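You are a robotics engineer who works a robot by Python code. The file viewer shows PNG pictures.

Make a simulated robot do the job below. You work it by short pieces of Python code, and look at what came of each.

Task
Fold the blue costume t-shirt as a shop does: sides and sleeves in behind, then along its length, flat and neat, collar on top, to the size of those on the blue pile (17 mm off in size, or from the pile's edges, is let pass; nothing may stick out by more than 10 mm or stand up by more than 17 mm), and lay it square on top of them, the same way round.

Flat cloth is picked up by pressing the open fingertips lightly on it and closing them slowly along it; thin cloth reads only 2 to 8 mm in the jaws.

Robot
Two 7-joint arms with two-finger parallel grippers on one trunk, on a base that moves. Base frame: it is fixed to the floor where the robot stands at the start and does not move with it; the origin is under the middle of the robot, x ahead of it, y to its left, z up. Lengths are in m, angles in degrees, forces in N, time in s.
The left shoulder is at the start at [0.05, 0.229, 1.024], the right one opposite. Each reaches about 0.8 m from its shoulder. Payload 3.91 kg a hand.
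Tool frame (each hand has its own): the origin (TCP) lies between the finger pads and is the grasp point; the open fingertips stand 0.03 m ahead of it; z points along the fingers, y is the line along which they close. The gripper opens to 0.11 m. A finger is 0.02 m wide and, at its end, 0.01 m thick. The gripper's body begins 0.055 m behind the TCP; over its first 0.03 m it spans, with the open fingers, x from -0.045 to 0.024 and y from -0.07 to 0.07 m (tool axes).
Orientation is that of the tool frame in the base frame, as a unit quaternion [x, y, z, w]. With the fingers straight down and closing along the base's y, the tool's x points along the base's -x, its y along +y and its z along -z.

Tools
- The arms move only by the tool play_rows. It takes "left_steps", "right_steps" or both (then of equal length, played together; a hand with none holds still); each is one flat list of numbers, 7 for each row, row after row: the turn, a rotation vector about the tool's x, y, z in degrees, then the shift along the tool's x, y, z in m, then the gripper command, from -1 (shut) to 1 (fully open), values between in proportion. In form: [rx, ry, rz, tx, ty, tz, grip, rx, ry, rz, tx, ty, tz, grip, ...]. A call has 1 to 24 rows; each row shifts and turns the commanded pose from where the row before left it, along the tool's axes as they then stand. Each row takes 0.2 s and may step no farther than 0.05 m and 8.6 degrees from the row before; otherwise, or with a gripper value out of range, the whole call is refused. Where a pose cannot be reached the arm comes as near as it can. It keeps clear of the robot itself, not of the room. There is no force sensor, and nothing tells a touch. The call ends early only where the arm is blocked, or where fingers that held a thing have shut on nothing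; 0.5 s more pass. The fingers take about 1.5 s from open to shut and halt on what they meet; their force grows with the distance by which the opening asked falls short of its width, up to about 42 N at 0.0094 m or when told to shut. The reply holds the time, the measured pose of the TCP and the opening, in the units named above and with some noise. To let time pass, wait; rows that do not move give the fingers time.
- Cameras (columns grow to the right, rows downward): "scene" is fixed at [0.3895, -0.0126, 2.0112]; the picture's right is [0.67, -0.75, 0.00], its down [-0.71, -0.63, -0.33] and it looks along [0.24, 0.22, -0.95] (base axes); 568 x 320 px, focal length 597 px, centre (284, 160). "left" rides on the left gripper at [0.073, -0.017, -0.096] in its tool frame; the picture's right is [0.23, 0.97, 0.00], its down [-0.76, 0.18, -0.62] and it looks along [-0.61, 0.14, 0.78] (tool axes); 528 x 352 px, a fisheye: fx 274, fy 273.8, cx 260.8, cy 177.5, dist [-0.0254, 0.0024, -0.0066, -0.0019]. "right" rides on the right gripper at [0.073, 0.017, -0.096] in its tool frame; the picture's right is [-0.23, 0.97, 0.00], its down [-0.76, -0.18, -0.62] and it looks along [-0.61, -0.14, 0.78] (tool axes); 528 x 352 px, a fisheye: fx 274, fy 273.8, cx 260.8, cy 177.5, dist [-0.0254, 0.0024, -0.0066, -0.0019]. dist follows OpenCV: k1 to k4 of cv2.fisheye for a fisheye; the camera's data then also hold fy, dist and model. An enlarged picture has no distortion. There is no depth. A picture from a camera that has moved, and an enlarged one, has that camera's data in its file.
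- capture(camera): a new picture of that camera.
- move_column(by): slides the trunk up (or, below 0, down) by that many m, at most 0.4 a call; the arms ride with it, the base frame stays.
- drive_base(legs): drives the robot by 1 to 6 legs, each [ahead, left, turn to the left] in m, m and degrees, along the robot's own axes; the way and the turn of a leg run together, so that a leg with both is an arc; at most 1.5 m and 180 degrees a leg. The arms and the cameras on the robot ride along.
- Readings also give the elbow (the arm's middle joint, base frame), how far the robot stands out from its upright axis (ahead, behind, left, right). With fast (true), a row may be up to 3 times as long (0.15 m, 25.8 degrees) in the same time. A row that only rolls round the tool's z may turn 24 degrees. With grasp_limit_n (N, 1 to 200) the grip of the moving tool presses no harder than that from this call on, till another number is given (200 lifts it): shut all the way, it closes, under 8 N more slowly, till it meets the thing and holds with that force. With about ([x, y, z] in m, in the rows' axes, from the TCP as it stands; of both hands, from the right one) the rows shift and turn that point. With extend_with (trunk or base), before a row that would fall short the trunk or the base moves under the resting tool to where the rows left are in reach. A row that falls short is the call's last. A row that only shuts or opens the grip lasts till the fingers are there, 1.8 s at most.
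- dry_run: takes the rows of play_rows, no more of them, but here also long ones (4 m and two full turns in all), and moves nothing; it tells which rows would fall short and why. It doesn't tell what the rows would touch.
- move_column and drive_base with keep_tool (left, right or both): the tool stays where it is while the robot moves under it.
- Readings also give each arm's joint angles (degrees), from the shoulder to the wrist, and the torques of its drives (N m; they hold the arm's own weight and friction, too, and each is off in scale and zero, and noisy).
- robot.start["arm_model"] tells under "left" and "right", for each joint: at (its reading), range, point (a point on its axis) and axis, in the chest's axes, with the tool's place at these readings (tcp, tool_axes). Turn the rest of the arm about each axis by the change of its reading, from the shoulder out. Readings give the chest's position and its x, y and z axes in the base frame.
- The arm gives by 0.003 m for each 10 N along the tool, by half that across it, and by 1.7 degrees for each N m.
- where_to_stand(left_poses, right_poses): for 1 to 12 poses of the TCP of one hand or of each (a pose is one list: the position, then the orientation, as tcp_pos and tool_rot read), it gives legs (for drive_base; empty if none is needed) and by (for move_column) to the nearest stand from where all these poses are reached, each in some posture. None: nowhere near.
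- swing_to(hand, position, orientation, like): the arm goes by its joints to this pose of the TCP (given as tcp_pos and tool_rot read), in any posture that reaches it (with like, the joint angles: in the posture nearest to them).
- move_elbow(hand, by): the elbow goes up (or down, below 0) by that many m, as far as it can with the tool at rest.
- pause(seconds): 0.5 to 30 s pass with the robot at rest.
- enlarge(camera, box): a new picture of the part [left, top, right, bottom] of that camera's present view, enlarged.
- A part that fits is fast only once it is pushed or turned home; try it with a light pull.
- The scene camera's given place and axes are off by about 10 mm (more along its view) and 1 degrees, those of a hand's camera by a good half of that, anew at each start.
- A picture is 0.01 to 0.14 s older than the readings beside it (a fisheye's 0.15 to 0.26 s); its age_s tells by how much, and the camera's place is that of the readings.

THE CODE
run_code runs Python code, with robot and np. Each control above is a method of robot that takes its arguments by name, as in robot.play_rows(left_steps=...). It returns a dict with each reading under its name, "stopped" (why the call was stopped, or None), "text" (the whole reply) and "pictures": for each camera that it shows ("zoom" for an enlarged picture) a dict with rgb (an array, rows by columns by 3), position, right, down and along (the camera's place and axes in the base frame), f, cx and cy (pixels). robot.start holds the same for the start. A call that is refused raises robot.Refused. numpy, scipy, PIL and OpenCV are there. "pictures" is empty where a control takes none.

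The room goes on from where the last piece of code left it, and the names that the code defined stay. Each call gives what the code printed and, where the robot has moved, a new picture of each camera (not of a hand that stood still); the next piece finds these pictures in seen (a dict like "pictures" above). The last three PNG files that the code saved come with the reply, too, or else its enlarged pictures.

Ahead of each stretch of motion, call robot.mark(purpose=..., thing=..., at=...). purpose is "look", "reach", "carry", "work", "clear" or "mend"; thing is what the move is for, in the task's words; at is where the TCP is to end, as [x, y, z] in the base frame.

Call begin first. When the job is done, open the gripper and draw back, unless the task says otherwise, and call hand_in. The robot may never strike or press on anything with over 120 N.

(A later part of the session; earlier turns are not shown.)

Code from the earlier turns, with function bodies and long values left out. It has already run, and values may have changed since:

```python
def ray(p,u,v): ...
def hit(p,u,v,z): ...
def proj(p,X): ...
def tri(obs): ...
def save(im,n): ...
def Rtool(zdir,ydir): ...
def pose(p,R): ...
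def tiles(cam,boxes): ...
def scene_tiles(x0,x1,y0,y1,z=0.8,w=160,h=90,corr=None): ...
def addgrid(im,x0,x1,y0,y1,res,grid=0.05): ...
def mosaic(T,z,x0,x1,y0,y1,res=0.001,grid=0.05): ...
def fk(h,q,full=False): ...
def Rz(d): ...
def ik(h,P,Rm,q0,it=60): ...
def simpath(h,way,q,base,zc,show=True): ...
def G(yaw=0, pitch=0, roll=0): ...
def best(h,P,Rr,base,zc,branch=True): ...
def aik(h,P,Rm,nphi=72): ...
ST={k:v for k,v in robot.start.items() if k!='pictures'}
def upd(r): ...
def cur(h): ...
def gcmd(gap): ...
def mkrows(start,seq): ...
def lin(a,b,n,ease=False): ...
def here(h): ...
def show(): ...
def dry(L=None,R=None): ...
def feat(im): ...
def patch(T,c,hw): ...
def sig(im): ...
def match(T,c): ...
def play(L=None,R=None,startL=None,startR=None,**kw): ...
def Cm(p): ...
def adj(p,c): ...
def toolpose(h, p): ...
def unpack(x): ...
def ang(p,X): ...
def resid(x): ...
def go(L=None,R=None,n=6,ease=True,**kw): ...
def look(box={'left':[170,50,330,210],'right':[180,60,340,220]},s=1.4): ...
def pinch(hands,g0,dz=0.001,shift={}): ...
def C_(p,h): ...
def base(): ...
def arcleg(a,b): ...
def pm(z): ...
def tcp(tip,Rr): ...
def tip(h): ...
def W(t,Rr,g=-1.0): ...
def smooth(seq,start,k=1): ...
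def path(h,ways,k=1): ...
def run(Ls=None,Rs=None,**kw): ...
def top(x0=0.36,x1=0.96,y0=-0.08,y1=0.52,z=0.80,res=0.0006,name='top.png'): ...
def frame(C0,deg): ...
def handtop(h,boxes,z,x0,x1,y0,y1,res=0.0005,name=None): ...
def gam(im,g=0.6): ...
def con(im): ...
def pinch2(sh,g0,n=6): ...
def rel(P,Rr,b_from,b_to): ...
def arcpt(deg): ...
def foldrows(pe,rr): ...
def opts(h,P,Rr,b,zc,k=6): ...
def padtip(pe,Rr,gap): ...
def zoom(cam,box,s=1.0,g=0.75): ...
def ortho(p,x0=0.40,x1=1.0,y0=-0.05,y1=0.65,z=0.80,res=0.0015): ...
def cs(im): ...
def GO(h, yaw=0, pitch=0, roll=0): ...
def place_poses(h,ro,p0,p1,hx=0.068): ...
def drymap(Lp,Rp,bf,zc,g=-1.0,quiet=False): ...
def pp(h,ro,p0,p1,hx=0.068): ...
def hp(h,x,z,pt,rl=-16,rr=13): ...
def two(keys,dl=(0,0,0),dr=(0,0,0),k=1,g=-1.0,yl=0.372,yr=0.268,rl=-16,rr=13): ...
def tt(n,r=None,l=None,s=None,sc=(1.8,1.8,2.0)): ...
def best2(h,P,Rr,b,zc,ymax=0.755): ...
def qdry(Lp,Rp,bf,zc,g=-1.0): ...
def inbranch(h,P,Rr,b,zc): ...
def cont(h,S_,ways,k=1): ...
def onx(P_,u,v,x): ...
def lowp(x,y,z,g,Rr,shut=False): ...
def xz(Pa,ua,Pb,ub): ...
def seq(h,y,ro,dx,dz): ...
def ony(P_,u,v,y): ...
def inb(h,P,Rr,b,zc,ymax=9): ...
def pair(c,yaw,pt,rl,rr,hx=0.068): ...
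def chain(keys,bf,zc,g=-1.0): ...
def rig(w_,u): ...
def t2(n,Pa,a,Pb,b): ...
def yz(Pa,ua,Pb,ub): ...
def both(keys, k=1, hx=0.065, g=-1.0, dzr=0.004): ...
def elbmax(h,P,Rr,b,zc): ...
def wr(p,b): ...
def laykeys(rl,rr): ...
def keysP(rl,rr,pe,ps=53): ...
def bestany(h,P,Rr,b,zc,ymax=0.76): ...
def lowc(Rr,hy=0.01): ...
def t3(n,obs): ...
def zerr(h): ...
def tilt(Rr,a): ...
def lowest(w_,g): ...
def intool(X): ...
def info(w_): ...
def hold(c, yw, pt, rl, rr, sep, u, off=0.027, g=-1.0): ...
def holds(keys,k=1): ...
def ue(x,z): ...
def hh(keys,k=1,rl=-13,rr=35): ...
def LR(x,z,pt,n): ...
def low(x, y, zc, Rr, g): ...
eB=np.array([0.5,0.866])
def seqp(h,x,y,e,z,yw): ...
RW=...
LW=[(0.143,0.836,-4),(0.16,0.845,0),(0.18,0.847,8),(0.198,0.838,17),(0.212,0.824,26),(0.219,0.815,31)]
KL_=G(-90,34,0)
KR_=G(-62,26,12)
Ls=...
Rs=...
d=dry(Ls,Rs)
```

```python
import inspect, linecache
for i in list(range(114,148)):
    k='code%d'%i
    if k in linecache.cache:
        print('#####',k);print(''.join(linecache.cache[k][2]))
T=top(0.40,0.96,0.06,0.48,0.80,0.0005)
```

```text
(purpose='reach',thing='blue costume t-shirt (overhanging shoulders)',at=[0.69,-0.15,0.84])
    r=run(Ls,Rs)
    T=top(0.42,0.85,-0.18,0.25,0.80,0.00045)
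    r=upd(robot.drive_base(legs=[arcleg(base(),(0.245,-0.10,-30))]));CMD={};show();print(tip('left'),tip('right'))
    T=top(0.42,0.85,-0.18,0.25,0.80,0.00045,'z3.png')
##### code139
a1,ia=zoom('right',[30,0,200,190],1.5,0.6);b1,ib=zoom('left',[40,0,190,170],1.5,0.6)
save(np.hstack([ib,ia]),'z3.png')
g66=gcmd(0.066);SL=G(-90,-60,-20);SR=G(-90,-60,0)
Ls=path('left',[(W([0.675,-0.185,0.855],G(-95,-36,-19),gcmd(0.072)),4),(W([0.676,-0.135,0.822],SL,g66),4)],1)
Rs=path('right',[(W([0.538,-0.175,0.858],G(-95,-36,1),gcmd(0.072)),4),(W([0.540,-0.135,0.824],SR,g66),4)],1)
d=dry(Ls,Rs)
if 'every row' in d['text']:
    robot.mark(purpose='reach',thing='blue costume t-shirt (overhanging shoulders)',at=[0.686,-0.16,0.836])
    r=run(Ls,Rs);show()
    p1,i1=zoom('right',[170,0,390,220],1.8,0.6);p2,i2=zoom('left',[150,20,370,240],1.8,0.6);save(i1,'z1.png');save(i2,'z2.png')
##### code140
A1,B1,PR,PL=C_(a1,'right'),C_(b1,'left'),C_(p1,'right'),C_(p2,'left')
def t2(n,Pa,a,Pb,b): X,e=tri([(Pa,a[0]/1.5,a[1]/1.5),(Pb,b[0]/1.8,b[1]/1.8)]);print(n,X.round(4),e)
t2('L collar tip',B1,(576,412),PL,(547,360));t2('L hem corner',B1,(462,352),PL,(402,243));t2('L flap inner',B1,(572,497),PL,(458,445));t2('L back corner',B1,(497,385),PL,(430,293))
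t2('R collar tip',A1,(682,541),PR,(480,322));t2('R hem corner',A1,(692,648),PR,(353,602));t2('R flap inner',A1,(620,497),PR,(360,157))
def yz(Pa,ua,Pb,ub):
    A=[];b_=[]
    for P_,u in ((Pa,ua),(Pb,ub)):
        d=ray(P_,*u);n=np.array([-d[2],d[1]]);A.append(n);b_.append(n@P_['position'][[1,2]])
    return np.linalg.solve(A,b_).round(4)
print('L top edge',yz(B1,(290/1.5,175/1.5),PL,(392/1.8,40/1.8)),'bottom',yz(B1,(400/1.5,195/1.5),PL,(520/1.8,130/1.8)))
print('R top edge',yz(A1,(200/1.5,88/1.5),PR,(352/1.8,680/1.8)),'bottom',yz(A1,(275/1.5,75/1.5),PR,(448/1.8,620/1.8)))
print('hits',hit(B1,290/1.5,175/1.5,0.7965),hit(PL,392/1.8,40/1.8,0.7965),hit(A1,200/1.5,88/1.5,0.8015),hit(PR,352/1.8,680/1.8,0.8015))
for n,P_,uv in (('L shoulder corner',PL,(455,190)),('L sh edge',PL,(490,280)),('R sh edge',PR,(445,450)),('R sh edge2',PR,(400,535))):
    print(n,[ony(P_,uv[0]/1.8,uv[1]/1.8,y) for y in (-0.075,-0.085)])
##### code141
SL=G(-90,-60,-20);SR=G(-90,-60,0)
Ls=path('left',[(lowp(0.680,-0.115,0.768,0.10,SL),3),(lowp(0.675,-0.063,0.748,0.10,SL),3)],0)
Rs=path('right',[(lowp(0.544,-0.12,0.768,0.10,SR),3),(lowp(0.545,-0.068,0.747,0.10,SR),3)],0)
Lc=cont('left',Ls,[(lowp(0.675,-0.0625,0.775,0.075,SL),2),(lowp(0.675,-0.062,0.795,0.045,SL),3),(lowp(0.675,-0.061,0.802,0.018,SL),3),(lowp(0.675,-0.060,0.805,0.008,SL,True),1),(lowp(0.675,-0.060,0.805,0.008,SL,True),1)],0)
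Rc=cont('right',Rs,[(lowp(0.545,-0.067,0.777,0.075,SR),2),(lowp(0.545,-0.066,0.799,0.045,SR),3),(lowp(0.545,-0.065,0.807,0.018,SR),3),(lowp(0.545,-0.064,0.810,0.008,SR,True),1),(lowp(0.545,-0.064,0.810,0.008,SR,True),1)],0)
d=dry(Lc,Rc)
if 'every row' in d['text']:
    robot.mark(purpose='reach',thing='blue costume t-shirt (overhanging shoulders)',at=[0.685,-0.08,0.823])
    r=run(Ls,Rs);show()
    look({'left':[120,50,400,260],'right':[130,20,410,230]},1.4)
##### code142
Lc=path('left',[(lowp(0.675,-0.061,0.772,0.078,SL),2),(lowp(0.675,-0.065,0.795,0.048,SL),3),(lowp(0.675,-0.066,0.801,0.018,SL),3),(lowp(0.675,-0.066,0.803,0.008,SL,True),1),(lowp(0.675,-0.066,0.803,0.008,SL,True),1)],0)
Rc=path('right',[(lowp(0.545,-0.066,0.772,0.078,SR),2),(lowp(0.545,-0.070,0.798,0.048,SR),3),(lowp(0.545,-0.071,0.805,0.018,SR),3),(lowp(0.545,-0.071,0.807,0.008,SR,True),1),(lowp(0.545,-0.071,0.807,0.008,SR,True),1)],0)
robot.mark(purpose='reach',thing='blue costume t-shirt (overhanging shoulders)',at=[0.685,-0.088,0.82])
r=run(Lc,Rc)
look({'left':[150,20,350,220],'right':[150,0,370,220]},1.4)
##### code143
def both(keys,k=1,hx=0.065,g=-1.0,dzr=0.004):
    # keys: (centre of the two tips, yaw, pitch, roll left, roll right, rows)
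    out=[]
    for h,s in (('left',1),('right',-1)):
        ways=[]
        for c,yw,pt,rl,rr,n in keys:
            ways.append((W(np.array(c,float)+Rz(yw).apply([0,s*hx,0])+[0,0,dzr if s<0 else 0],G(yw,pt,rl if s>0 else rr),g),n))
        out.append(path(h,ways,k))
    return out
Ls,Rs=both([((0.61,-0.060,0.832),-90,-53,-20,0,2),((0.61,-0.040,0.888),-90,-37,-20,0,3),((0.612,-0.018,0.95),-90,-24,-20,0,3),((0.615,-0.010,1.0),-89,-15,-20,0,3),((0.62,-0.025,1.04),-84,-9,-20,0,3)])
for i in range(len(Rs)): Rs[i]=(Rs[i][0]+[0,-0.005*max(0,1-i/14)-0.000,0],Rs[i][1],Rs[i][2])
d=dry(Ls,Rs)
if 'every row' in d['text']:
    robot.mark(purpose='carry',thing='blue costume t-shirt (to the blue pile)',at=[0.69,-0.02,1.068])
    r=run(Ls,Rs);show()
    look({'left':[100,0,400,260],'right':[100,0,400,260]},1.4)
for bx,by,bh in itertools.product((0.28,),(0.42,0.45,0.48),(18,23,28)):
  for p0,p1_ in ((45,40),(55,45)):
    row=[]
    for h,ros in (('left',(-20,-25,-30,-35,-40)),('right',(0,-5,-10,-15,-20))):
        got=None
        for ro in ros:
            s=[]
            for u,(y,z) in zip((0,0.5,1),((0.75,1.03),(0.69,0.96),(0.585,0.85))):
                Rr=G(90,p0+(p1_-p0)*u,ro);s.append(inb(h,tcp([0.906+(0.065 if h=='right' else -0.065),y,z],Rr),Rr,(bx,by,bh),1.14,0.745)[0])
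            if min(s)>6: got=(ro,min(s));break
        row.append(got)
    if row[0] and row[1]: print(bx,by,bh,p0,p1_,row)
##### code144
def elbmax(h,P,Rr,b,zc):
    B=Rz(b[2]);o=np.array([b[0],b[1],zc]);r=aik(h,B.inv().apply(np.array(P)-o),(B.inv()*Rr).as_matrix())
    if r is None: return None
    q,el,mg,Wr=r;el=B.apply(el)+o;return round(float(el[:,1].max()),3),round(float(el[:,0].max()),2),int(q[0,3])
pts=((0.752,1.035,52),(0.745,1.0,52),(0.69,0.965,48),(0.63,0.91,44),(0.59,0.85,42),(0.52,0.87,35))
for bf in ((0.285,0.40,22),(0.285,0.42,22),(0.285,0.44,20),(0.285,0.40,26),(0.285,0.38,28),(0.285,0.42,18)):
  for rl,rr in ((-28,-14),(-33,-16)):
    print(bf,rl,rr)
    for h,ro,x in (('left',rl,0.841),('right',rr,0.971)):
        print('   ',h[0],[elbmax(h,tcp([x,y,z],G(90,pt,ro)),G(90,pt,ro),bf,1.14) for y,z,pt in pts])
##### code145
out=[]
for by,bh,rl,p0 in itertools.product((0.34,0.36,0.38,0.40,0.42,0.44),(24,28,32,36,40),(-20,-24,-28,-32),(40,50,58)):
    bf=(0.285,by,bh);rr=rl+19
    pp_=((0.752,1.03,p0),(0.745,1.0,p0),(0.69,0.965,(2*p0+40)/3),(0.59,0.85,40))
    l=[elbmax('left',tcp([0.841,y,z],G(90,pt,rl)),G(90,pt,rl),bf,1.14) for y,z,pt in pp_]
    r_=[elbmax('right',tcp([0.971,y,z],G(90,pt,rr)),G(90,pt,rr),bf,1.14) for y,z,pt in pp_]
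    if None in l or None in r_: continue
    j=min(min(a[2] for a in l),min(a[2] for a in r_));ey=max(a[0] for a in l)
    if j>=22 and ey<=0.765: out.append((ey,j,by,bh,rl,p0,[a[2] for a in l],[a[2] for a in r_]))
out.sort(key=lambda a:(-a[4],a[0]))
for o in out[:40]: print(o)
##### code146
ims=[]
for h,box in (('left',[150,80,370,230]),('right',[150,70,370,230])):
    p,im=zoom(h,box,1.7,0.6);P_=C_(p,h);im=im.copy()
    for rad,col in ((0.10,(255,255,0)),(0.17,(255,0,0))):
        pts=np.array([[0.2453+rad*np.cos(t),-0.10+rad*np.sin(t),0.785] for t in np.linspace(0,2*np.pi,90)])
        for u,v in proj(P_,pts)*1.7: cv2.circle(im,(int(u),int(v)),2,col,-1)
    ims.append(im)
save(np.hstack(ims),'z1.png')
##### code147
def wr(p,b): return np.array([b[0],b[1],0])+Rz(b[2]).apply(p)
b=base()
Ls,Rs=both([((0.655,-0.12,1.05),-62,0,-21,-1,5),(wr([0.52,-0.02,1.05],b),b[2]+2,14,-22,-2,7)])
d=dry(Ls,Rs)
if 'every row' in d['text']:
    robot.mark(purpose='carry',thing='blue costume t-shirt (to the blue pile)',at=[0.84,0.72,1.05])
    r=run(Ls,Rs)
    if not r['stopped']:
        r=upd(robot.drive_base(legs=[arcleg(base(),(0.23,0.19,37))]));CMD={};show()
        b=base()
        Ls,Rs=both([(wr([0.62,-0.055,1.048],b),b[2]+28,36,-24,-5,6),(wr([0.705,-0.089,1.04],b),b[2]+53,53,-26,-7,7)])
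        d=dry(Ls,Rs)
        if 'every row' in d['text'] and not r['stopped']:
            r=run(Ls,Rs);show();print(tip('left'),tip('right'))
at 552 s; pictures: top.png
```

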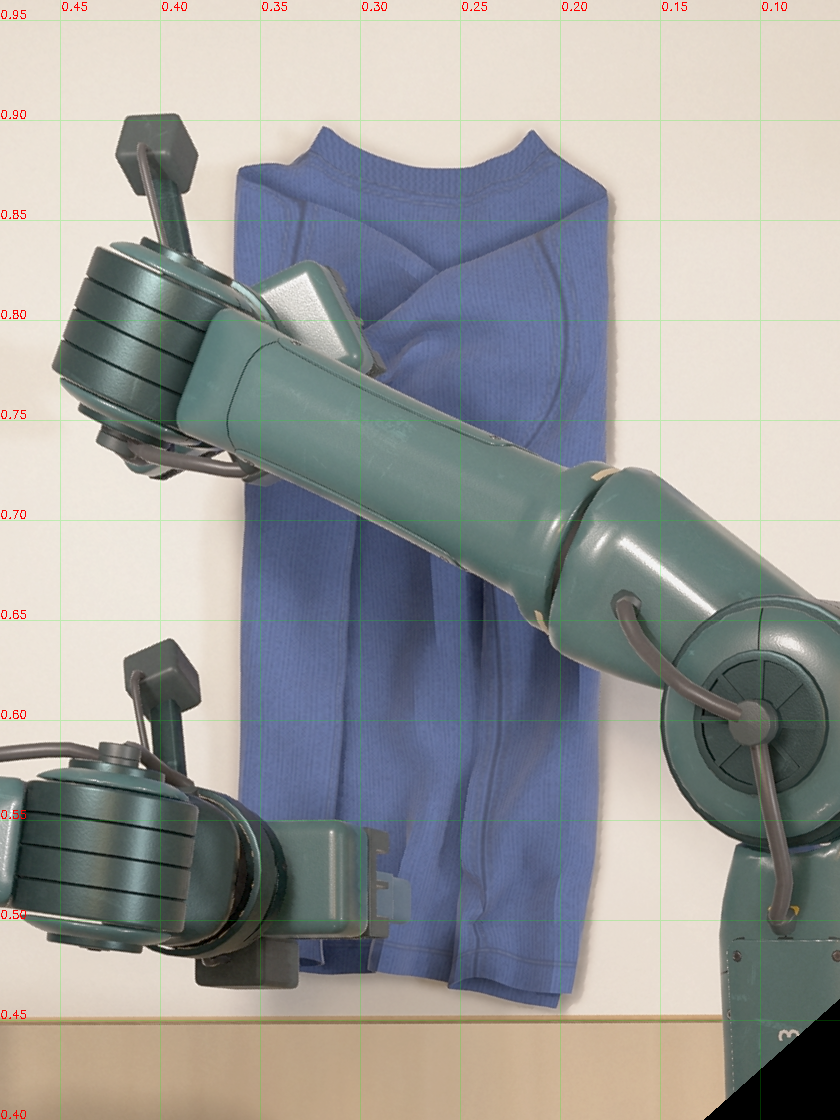

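```python
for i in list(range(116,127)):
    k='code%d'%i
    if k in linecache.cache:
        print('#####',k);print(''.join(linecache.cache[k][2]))
p1,i1=zoom('right',[60,0,460,352],1.3,0.65);p2,i2=zoom('left',[60,0,460,352],1.3,0.65);save(i1,'z1.png');save(i2,'z2.png')
```

```text
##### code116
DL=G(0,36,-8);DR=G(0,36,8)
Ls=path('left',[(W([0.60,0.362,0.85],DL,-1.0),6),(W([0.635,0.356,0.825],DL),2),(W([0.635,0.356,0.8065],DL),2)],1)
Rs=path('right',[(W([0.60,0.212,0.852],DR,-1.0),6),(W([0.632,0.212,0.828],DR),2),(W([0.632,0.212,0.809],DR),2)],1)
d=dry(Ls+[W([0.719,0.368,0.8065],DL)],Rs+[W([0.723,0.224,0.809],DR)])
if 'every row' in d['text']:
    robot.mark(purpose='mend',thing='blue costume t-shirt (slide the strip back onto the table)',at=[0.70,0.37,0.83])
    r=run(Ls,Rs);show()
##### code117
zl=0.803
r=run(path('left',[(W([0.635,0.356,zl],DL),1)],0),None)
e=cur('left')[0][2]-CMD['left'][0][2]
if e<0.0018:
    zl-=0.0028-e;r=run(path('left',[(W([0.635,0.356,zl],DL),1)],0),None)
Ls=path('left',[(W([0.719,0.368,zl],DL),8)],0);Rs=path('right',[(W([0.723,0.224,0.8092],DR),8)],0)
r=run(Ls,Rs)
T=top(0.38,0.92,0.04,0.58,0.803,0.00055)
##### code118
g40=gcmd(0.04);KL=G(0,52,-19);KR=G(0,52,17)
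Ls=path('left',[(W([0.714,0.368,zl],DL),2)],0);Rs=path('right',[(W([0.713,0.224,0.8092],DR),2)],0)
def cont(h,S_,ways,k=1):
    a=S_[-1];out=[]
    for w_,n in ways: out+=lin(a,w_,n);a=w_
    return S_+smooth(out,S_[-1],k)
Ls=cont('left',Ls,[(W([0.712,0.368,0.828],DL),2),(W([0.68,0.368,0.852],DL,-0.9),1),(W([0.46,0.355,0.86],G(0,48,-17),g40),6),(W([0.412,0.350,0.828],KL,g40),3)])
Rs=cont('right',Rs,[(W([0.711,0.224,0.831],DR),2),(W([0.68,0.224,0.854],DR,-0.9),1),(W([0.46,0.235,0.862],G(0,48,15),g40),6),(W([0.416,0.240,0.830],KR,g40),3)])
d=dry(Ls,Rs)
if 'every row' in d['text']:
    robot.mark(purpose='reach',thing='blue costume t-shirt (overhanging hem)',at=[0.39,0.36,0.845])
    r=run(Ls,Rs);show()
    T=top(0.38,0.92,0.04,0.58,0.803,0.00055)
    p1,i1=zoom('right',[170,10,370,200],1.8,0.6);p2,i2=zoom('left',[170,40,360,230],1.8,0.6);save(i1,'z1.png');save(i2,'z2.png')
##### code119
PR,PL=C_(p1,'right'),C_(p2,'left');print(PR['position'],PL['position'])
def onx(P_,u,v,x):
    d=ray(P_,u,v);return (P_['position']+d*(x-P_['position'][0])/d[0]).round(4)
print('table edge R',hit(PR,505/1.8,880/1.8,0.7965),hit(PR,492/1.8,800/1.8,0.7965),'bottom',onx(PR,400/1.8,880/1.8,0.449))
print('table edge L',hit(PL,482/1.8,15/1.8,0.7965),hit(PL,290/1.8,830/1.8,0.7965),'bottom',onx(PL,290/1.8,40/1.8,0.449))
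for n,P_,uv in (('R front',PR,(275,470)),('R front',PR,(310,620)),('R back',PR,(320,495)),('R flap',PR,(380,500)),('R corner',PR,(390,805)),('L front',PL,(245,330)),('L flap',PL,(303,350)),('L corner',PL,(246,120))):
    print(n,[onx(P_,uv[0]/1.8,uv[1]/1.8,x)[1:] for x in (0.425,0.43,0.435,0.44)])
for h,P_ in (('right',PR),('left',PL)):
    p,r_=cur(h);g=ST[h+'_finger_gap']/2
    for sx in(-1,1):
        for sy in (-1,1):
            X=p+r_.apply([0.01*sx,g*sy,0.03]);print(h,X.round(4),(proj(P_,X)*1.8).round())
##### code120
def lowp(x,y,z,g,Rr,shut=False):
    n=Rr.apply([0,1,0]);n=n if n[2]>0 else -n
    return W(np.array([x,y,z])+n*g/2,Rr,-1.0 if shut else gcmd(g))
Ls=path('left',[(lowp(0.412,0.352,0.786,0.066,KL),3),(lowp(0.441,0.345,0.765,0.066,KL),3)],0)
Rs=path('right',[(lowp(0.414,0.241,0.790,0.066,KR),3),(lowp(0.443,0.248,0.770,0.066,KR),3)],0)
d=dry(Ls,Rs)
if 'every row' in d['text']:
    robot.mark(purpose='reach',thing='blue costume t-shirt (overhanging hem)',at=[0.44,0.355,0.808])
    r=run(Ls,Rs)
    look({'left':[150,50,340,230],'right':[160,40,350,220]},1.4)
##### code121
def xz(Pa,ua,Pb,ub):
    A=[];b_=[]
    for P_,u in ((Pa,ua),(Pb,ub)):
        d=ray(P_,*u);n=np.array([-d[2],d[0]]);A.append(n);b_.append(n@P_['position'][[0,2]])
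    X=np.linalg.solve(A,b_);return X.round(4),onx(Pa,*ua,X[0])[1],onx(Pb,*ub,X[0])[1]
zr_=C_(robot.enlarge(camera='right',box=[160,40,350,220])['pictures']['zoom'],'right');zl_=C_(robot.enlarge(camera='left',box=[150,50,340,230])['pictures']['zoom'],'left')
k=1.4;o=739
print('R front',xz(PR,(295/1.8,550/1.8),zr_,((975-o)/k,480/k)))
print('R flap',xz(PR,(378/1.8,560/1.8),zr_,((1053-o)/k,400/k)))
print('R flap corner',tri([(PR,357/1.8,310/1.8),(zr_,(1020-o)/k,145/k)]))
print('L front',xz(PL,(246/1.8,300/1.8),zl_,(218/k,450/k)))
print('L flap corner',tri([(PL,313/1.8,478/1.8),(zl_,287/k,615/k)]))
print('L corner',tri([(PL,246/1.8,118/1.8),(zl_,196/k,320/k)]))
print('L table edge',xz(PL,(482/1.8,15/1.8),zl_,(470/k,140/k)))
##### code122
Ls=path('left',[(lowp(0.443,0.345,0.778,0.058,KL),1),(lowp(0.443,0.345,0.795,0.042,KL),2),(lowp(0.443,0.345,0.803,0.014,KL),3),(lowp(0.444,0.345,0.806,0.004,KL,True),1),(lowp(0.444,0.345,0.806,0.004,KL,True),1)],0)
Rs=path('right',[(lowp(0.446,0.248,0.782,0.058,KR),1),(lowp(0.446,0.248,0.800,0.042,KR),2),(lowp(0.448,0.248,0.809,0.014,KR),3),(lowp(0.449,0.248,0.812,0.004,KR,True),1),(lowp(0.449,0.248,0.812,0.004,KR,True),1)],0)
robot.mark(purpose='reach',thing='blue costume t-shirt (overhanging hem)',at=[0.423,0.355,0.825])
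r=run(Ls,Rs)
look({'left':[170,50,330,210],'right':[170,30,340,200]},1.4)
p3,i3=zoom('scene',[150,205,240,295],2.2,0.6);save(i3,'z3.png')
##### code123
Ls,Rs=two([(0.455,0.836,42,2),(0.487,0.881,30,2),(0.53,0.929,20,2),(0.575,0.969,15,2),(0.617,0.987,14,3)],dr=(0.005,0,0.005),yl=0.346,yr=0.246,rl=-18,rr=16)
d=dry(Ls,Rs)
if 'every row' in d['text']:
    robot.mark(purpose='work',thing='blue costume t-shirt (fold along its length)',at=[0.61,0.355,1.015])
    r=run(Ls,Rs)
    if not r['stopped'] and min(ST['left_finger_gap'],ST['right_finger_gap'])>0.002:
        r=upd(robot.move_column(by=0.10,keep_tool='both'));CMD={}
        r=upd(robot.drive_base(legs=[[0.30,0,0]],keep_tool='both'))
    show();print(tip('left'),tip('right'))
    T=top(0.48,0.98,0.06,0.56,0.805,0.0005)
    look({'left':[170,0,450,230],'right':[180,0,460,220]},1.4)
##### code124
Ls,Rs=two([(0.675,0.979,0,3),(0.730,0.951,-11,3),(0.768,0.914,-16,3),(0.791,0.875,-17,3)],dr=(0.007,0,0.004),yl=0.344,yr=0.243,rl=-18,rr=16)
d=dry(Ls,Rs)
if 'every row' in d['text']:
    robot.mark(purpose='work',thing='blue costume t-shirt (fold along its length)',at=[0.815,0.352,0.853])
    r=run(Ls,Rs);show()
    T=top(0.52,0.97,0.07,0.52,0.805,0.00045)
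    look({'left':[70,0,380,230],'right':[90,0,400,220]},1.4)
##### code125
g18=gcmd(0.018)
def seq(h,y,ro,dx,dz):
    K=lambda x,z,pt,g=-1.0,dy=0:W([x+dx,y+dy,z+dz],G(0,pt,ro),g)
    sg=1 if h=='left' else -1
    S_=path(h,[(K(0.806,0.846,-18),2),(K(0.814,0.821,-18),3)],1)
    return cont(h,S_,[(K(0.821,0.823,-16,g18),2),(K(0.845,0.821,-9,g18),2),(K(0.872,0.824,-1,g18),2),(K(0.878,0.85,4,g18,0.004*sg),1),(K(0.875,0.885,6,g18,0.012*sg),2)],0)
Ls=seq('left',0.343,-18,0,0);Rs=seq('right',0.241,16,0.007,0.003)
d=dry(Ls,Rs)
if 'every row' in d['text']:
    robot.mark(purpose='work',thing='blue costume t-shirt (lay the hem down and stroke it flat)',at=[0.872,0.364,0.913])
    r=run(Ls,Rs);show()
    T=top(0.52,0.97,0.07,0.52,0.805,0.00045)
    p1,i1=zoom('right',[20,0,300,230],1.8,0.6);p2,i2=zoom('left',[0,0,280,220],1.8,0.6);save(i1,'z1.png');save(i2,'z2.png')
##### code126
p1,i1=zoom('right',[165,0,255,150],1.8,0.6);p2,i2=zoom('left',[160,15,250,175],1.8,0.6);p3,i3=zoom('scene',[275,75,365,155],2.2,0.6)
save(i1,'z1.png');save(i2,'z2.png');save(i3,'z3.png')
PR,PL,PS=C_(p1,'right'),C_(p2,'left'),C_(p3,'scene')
at 552 s; pictures: z1.png, z2.png
```

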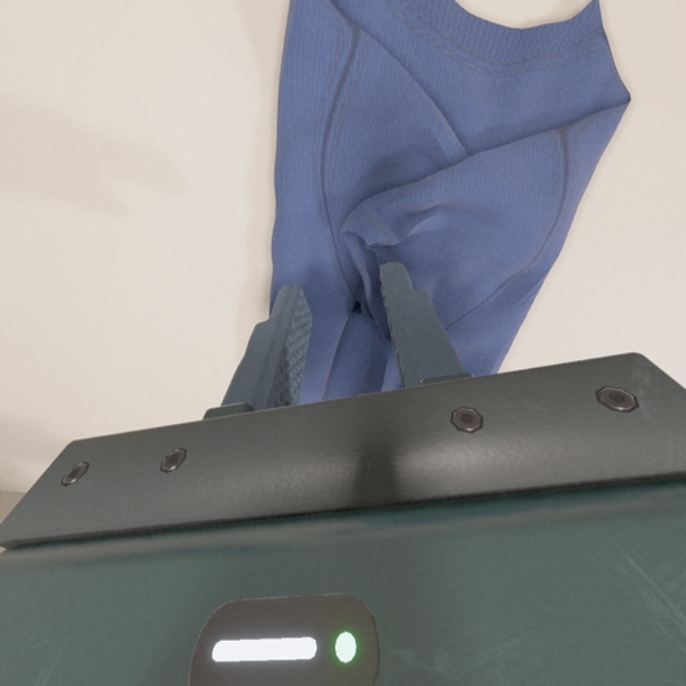

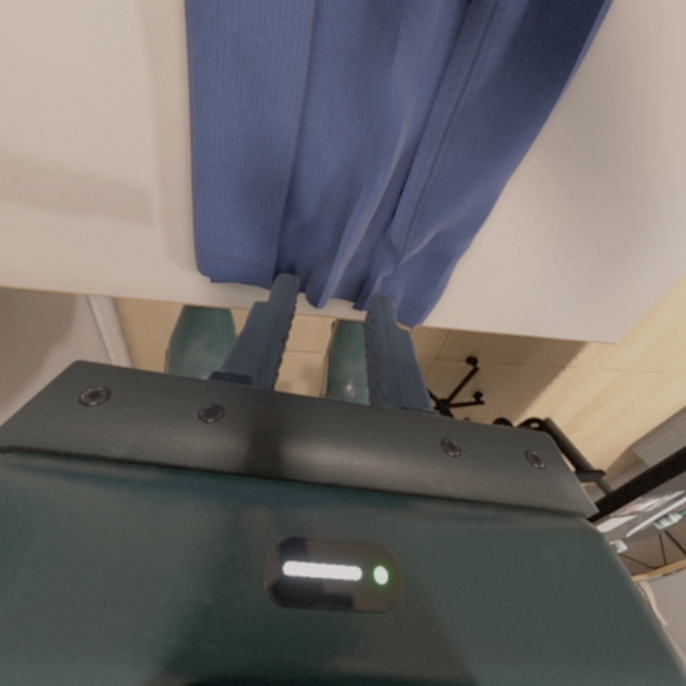

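```python
p1,i1=zoom('right',[220,80,340,200],1.8,0.55);save(i1,'z1.png')
p2,i2=zoom('left',[170,0,400,200],1.6,0.55);save(i2,'z2.png')
PR=C_(p1,'right');print(PR['position'],i1.shape)
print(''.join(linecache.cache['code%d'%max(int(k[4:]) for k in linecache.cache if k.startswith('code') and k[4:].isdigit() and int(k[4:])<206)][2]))
```

```text
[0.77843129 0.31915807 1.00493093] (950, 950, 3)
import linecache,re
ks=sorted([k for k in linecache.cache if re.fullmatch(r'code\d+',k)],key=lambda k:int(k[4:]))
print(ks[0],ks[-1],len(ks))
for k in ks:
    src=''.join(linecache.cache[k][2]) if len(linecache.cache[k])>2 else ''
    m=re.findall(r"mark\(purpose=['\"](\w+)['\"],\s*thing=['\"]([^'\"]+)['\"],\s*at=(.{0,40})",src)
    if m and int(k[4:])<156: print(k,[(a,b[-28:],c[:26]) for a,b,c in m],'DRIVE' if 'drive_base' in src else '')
at 552 s; pictures: z1.png, z2.png
```

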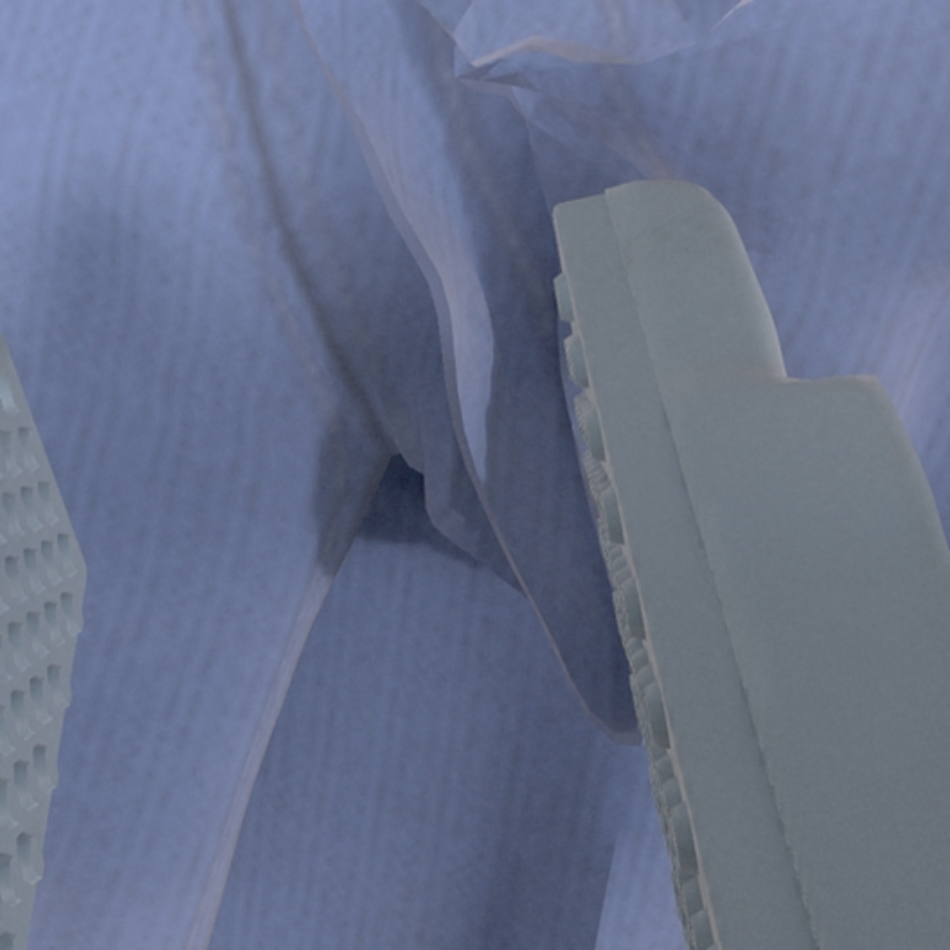

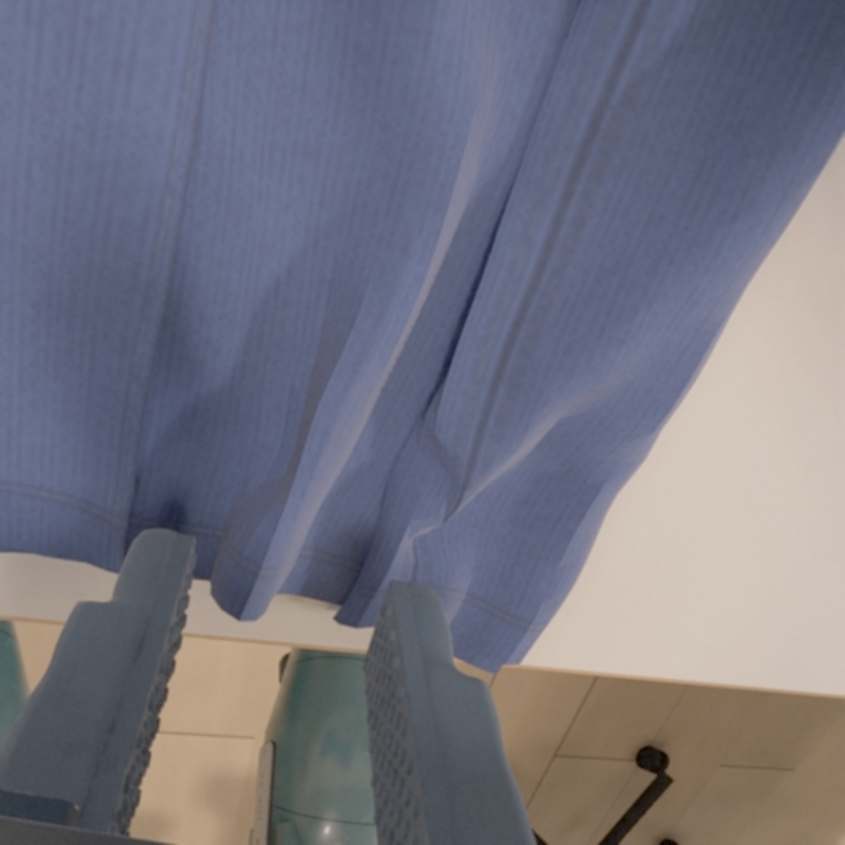

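```python
cuffA,icA=zoom('right',[215,30,345,160],1.8,0.55);cuffA=C_(cuffA,'right')
ML=G(0,0,-13);MR=G(0,0,12)
Ls=path('left',[(W([0.53,0.335,0.862],G(-45,4,-8),gcmd(0.06)),6),(low(0.562,0.341,0.835,ML,0.08),6),(low(0.562,0.340,0.812,ML,0.08),2),(low(0.562,0.340,0.8015,ML,0.08),2)],1)
Rs=path('right',[(W([0.67,0.235,0.872],G(-30,2,12),gcmd(0.06)),6),(low(0.566,0.211,0.84,MR,0.08),6),(low(0.562,0.212,0.816,MR,0.08),2),(low(0.562,0.212,0.805,MR,0.08),2)],1)
d=dry(Ls,Rs)
if 'every row' in d['text']:
    robot.mark(purpose='mend',thing='blue costume t-shirt (smooth the ridge at the hem)',at=[0.562,0.347,0.833])
    r=run(Ls,Rs);show();print(zerr('left'),zerr('right'))
    T=top(0.40,0.96,0.06,0.48,0.80,0.0005)
    look({'left':[90,0,450,230],'right':[90,0,450,230]},1.4)
    save(icA,'z1.png')
```

```text
every row is in reach
left at [0.5632 0.3473 0.8343] err mm [1.2 0.6 1.3] deg [ 0.   0.2 -0.1] gap 0.0802 tq [12.38, 0.01, 5.72, -0.11, -0.04, 0.23, -0.02]
right at [0.562  0.2062 0.8363] err mm [ 0.   0.4 -0.1] deg [-0.1 -0.3  0.1] gap 0.0802 tq [6.94, -0.48, 3.11, 0.07, 0.22, -0.07, -0.27]
left [0.5632, 0.3473, 0.8343] [0.703, 0.702, -0.081, 0.079] gap 0.0802 q [92.1, 34.7, -106.1, 115.7, 87.4, -63.0, -9.6] tq [12.38, 0.01, 5.72, -0.11, -0.04, 0.23, -0.02] elb [0.5001, 0.674, 1.0941]
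right [0.562, 0.2062, 0.8363] [0.703, 0.704, 0.075, -0.072] gap 0.0802 q [97.3, 35.9, -111.5, 117.3, -90.7, 60.2, -9.9] tq [6.94, -0.48, 3.11, 0.07, 0.22, -0.07, -0.27] elb [0.4969, -0.1109, 1.1159]
base [0.186, 0.286, 0.2] chest [0.1849, 0.2834, 1.0902] out [0.44, 0.3, 0.45, 0.46] t 555.2
[1.2 0.6 1.3] [ 0.   0.4 -0.1]
at 555 s; pictures: scene, right, left, top.png, look.png, z1.png
```

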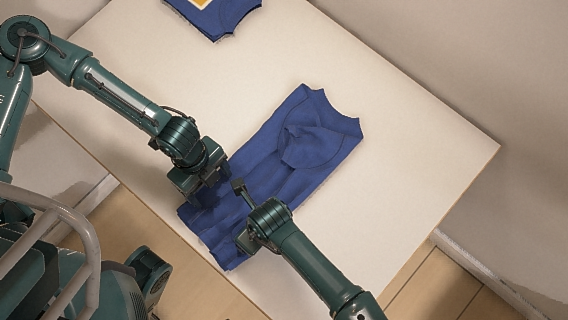

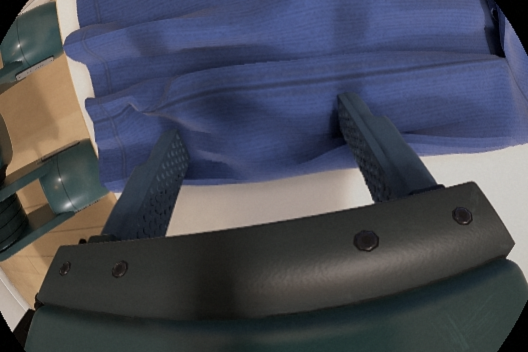

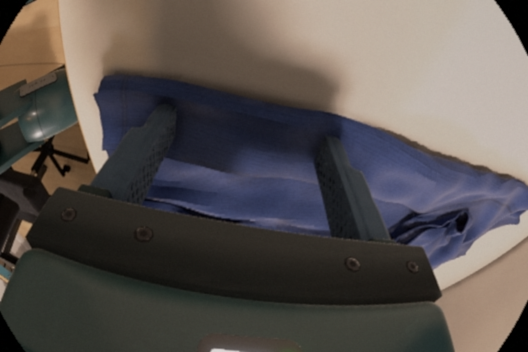

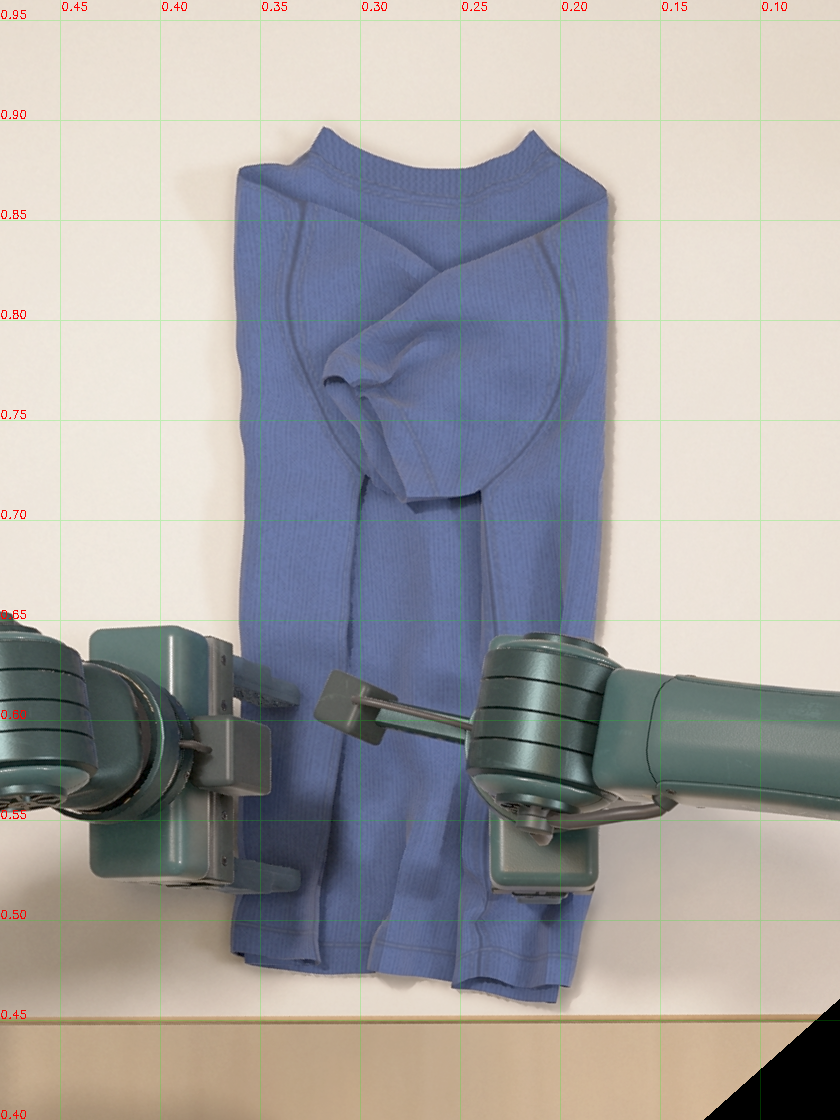

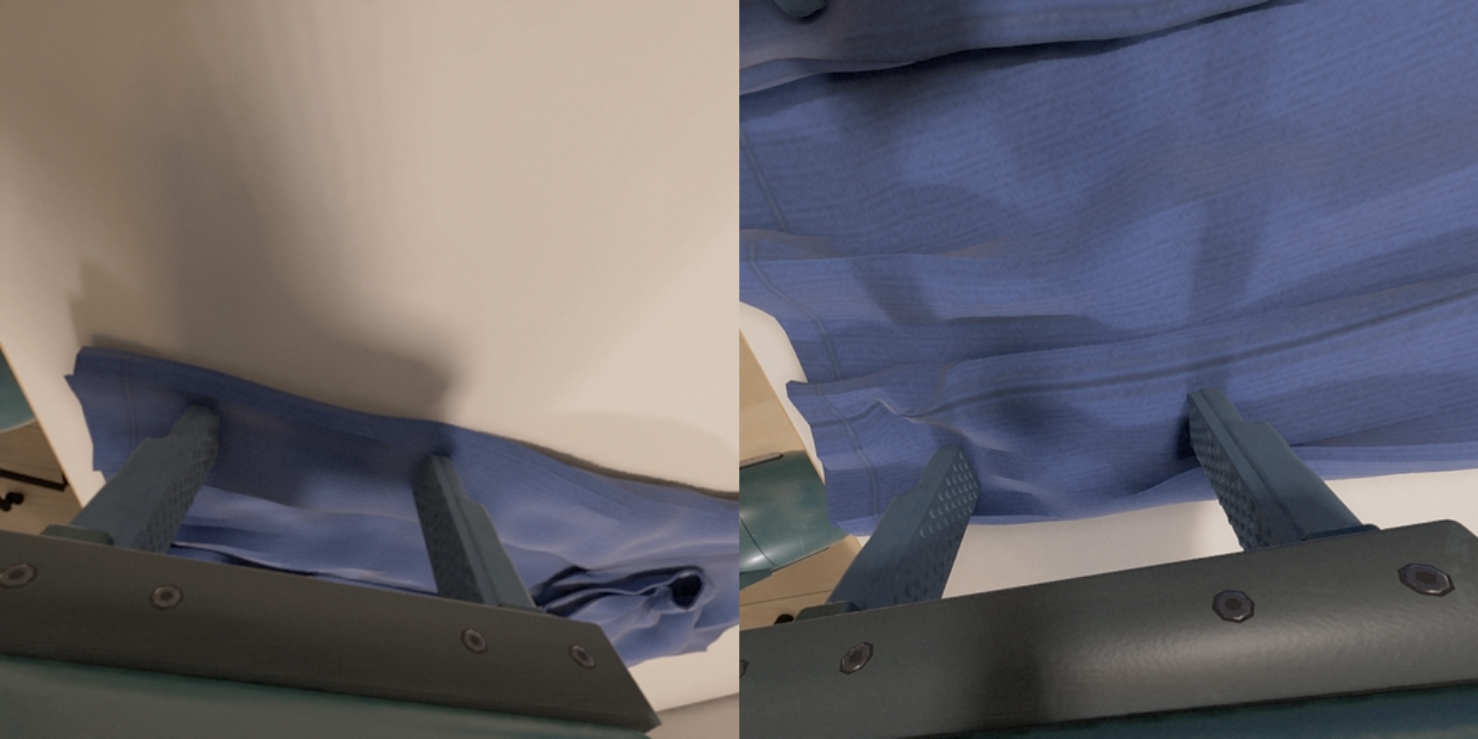

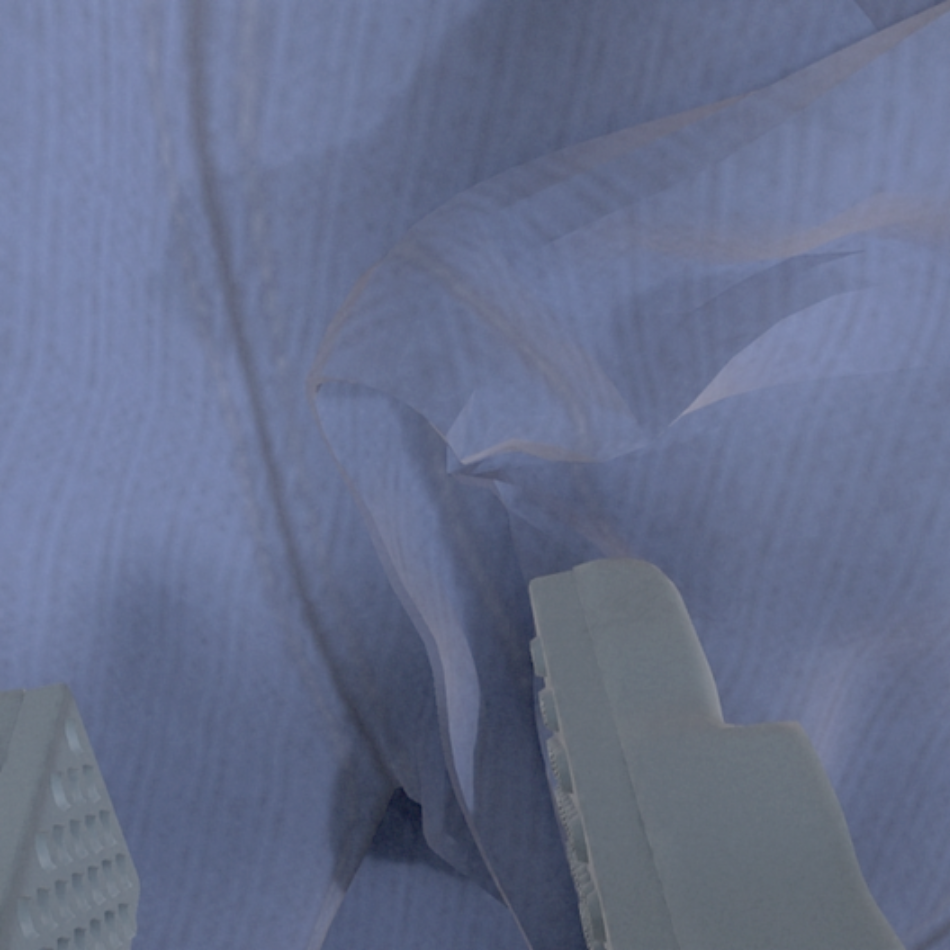

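```python
MR2=G(3.5,0,12)
Rs=path('right',[(low(0.562,0.212,0.8025,MR,0.08),1)],0)
r=run(None,Rs);print(zerr('right'))
e=zerr('right')[2];zr=0.8025-(max(0,1.2-e)/1000 if e<0.8 else 0)
Rs=path('right',[(low(0.562,0.212,zr,MR,0.08),1),(low(0.563,0.202,zr,MR2,0.08),4)],0)
r=run(None,Rs);print(zerr('left'),zerr('right'))
T=top(0.40,0.96,0.06,0.48,0.80,0.0005)
p1,i1=zoom('right',[30,0,330,200],1.6,0.6);save(i1,'z1.png')
p2,i2=zoom('left',[385,165,528,275],1.6,0.55);save(i2,'z2.png')
```

```text
right at [0.562  0.2062 0.8359] err mm [0.  0.4 2. ] deg [-0.1 -0.3  0.1] gap 0.0802 tq [5.41, -0.72, 2.26, -0.61, -0.11, -0.14, -0.24]
[0.  0.4 2. ]
right at [0.5631 0.1975 0.8361] err mm [-0.3  1.7  2.2] deg [ 0.2 -0.2 -0. ] gap 0.0802 tq [5.37, 1.01, 1.43, -0.67, -0.05, 0.3, -0.28]
[1.1 0.6 1.2] [-0.3  1.7  2.2]
at 558 s; pictures: scene, right, top.png, z1.png, z2.png
```

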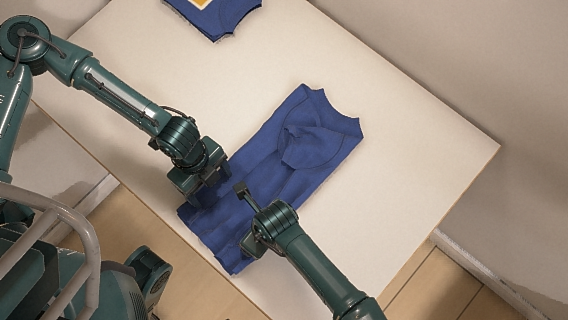

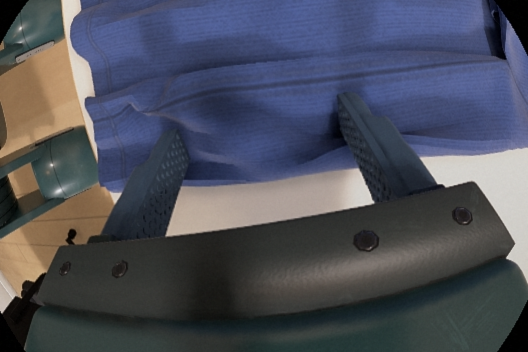

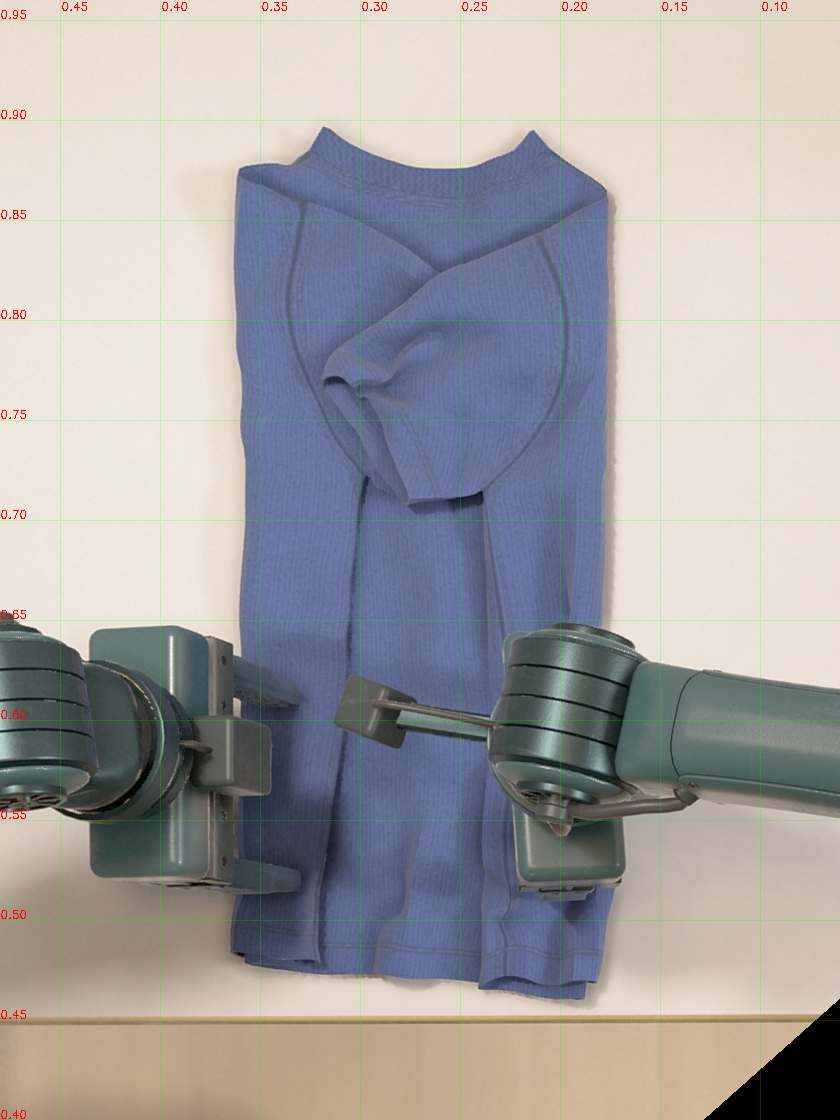

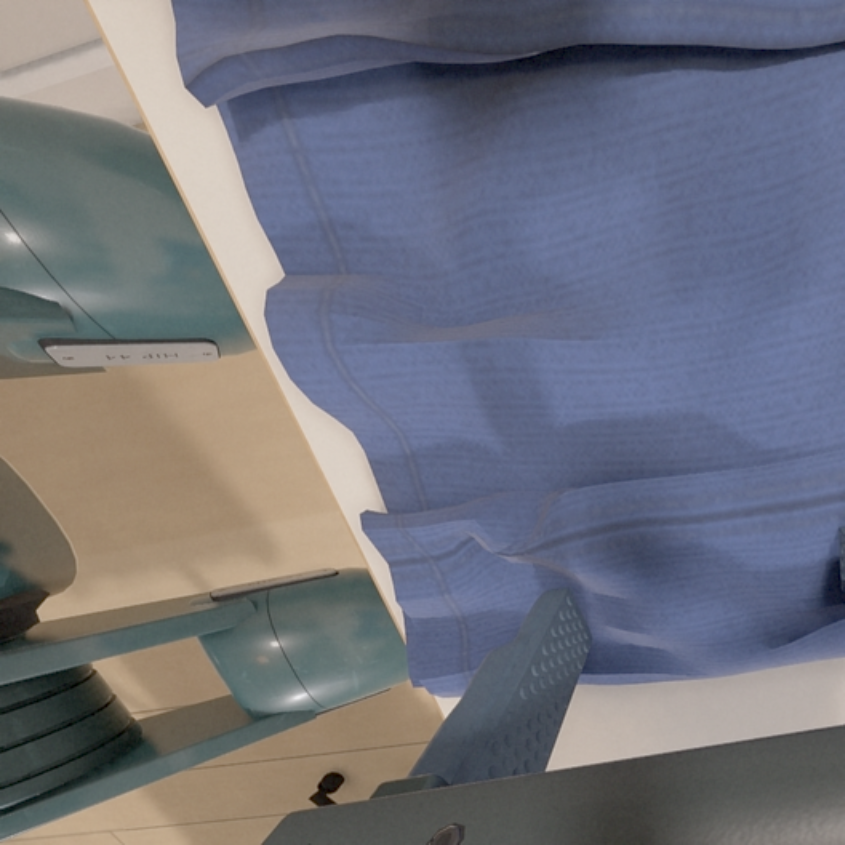

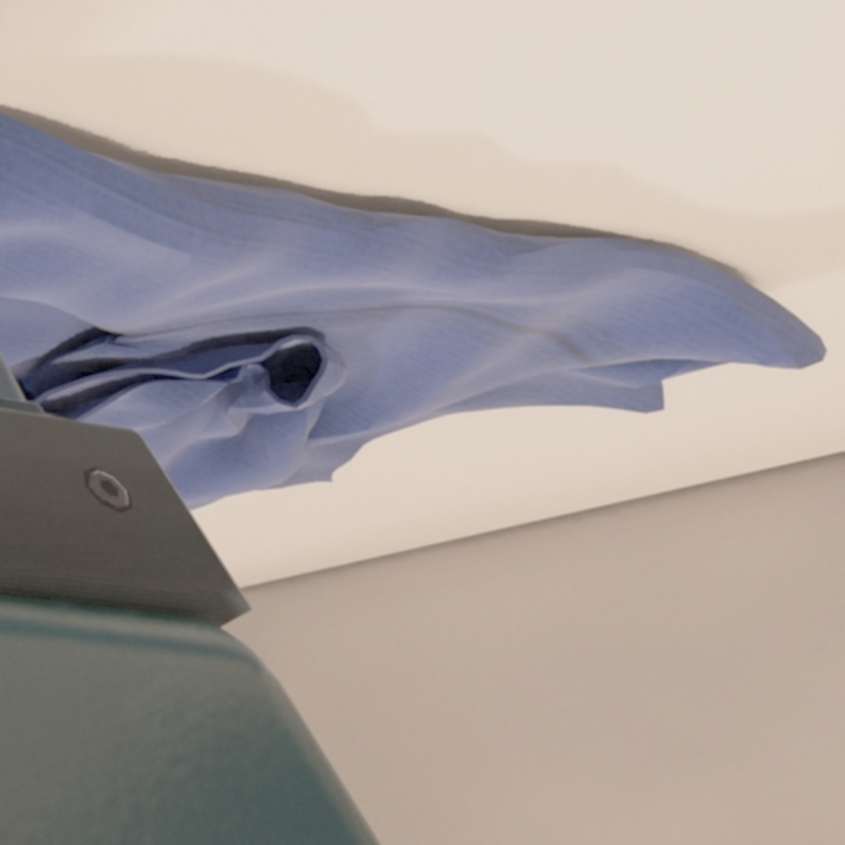

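```python
Ls=path('left',[(low(0.502,0.340,0.801,ML,0.08),8)],0)
Rs=path('right',[(low(0.503,0.200,0.8028,MR2,0.08),8)],0)
d=dry(Ls,Rs)
if 'every row' in d['text']:
    robot.mark(purpose='work',thing='blue costume t-shirt (draw the hem over the table edge)',at=[0.502,0.347,0.833])
    r=run(Ls,Rs);print(zerr('left'),zerr('right'))
    T=top(0.36,0.92,0.06,0.48,0.80,0.0005)
    p2,i2=zoom('left',[385,165,528,275],1.6,0.55);save(i2,'z2.png')
    p3,i3=zoom('scene',[235,90,345,200],2.0,0.55);save(i3,'z3.png')
```

```text
every row is in reach
left at [0.5034 0.3465 0.8343] err mm [ 1.4 -0.2  1.8] deg [ 0.   0.2 -0.1] gap 0.0802 tq [11.21, -0.08, 4.7, 0.78, 0.19, -0.03, 0.02]
right at [0.5038 0.1945 0.8358] err mm [0.4 0.7 1.6] deg [ 0.1 -0.3 -0.1] gap 0.0798 tq [5.14, -0.88, 1.53, 0.46, 0.62, 0.08, -0.27]
[ 1.4 -0.2  1.8] [0.4 0.7 1.6]
at 560 s; pictures: scene, right, left, top.png, z2.png, z3.png
```

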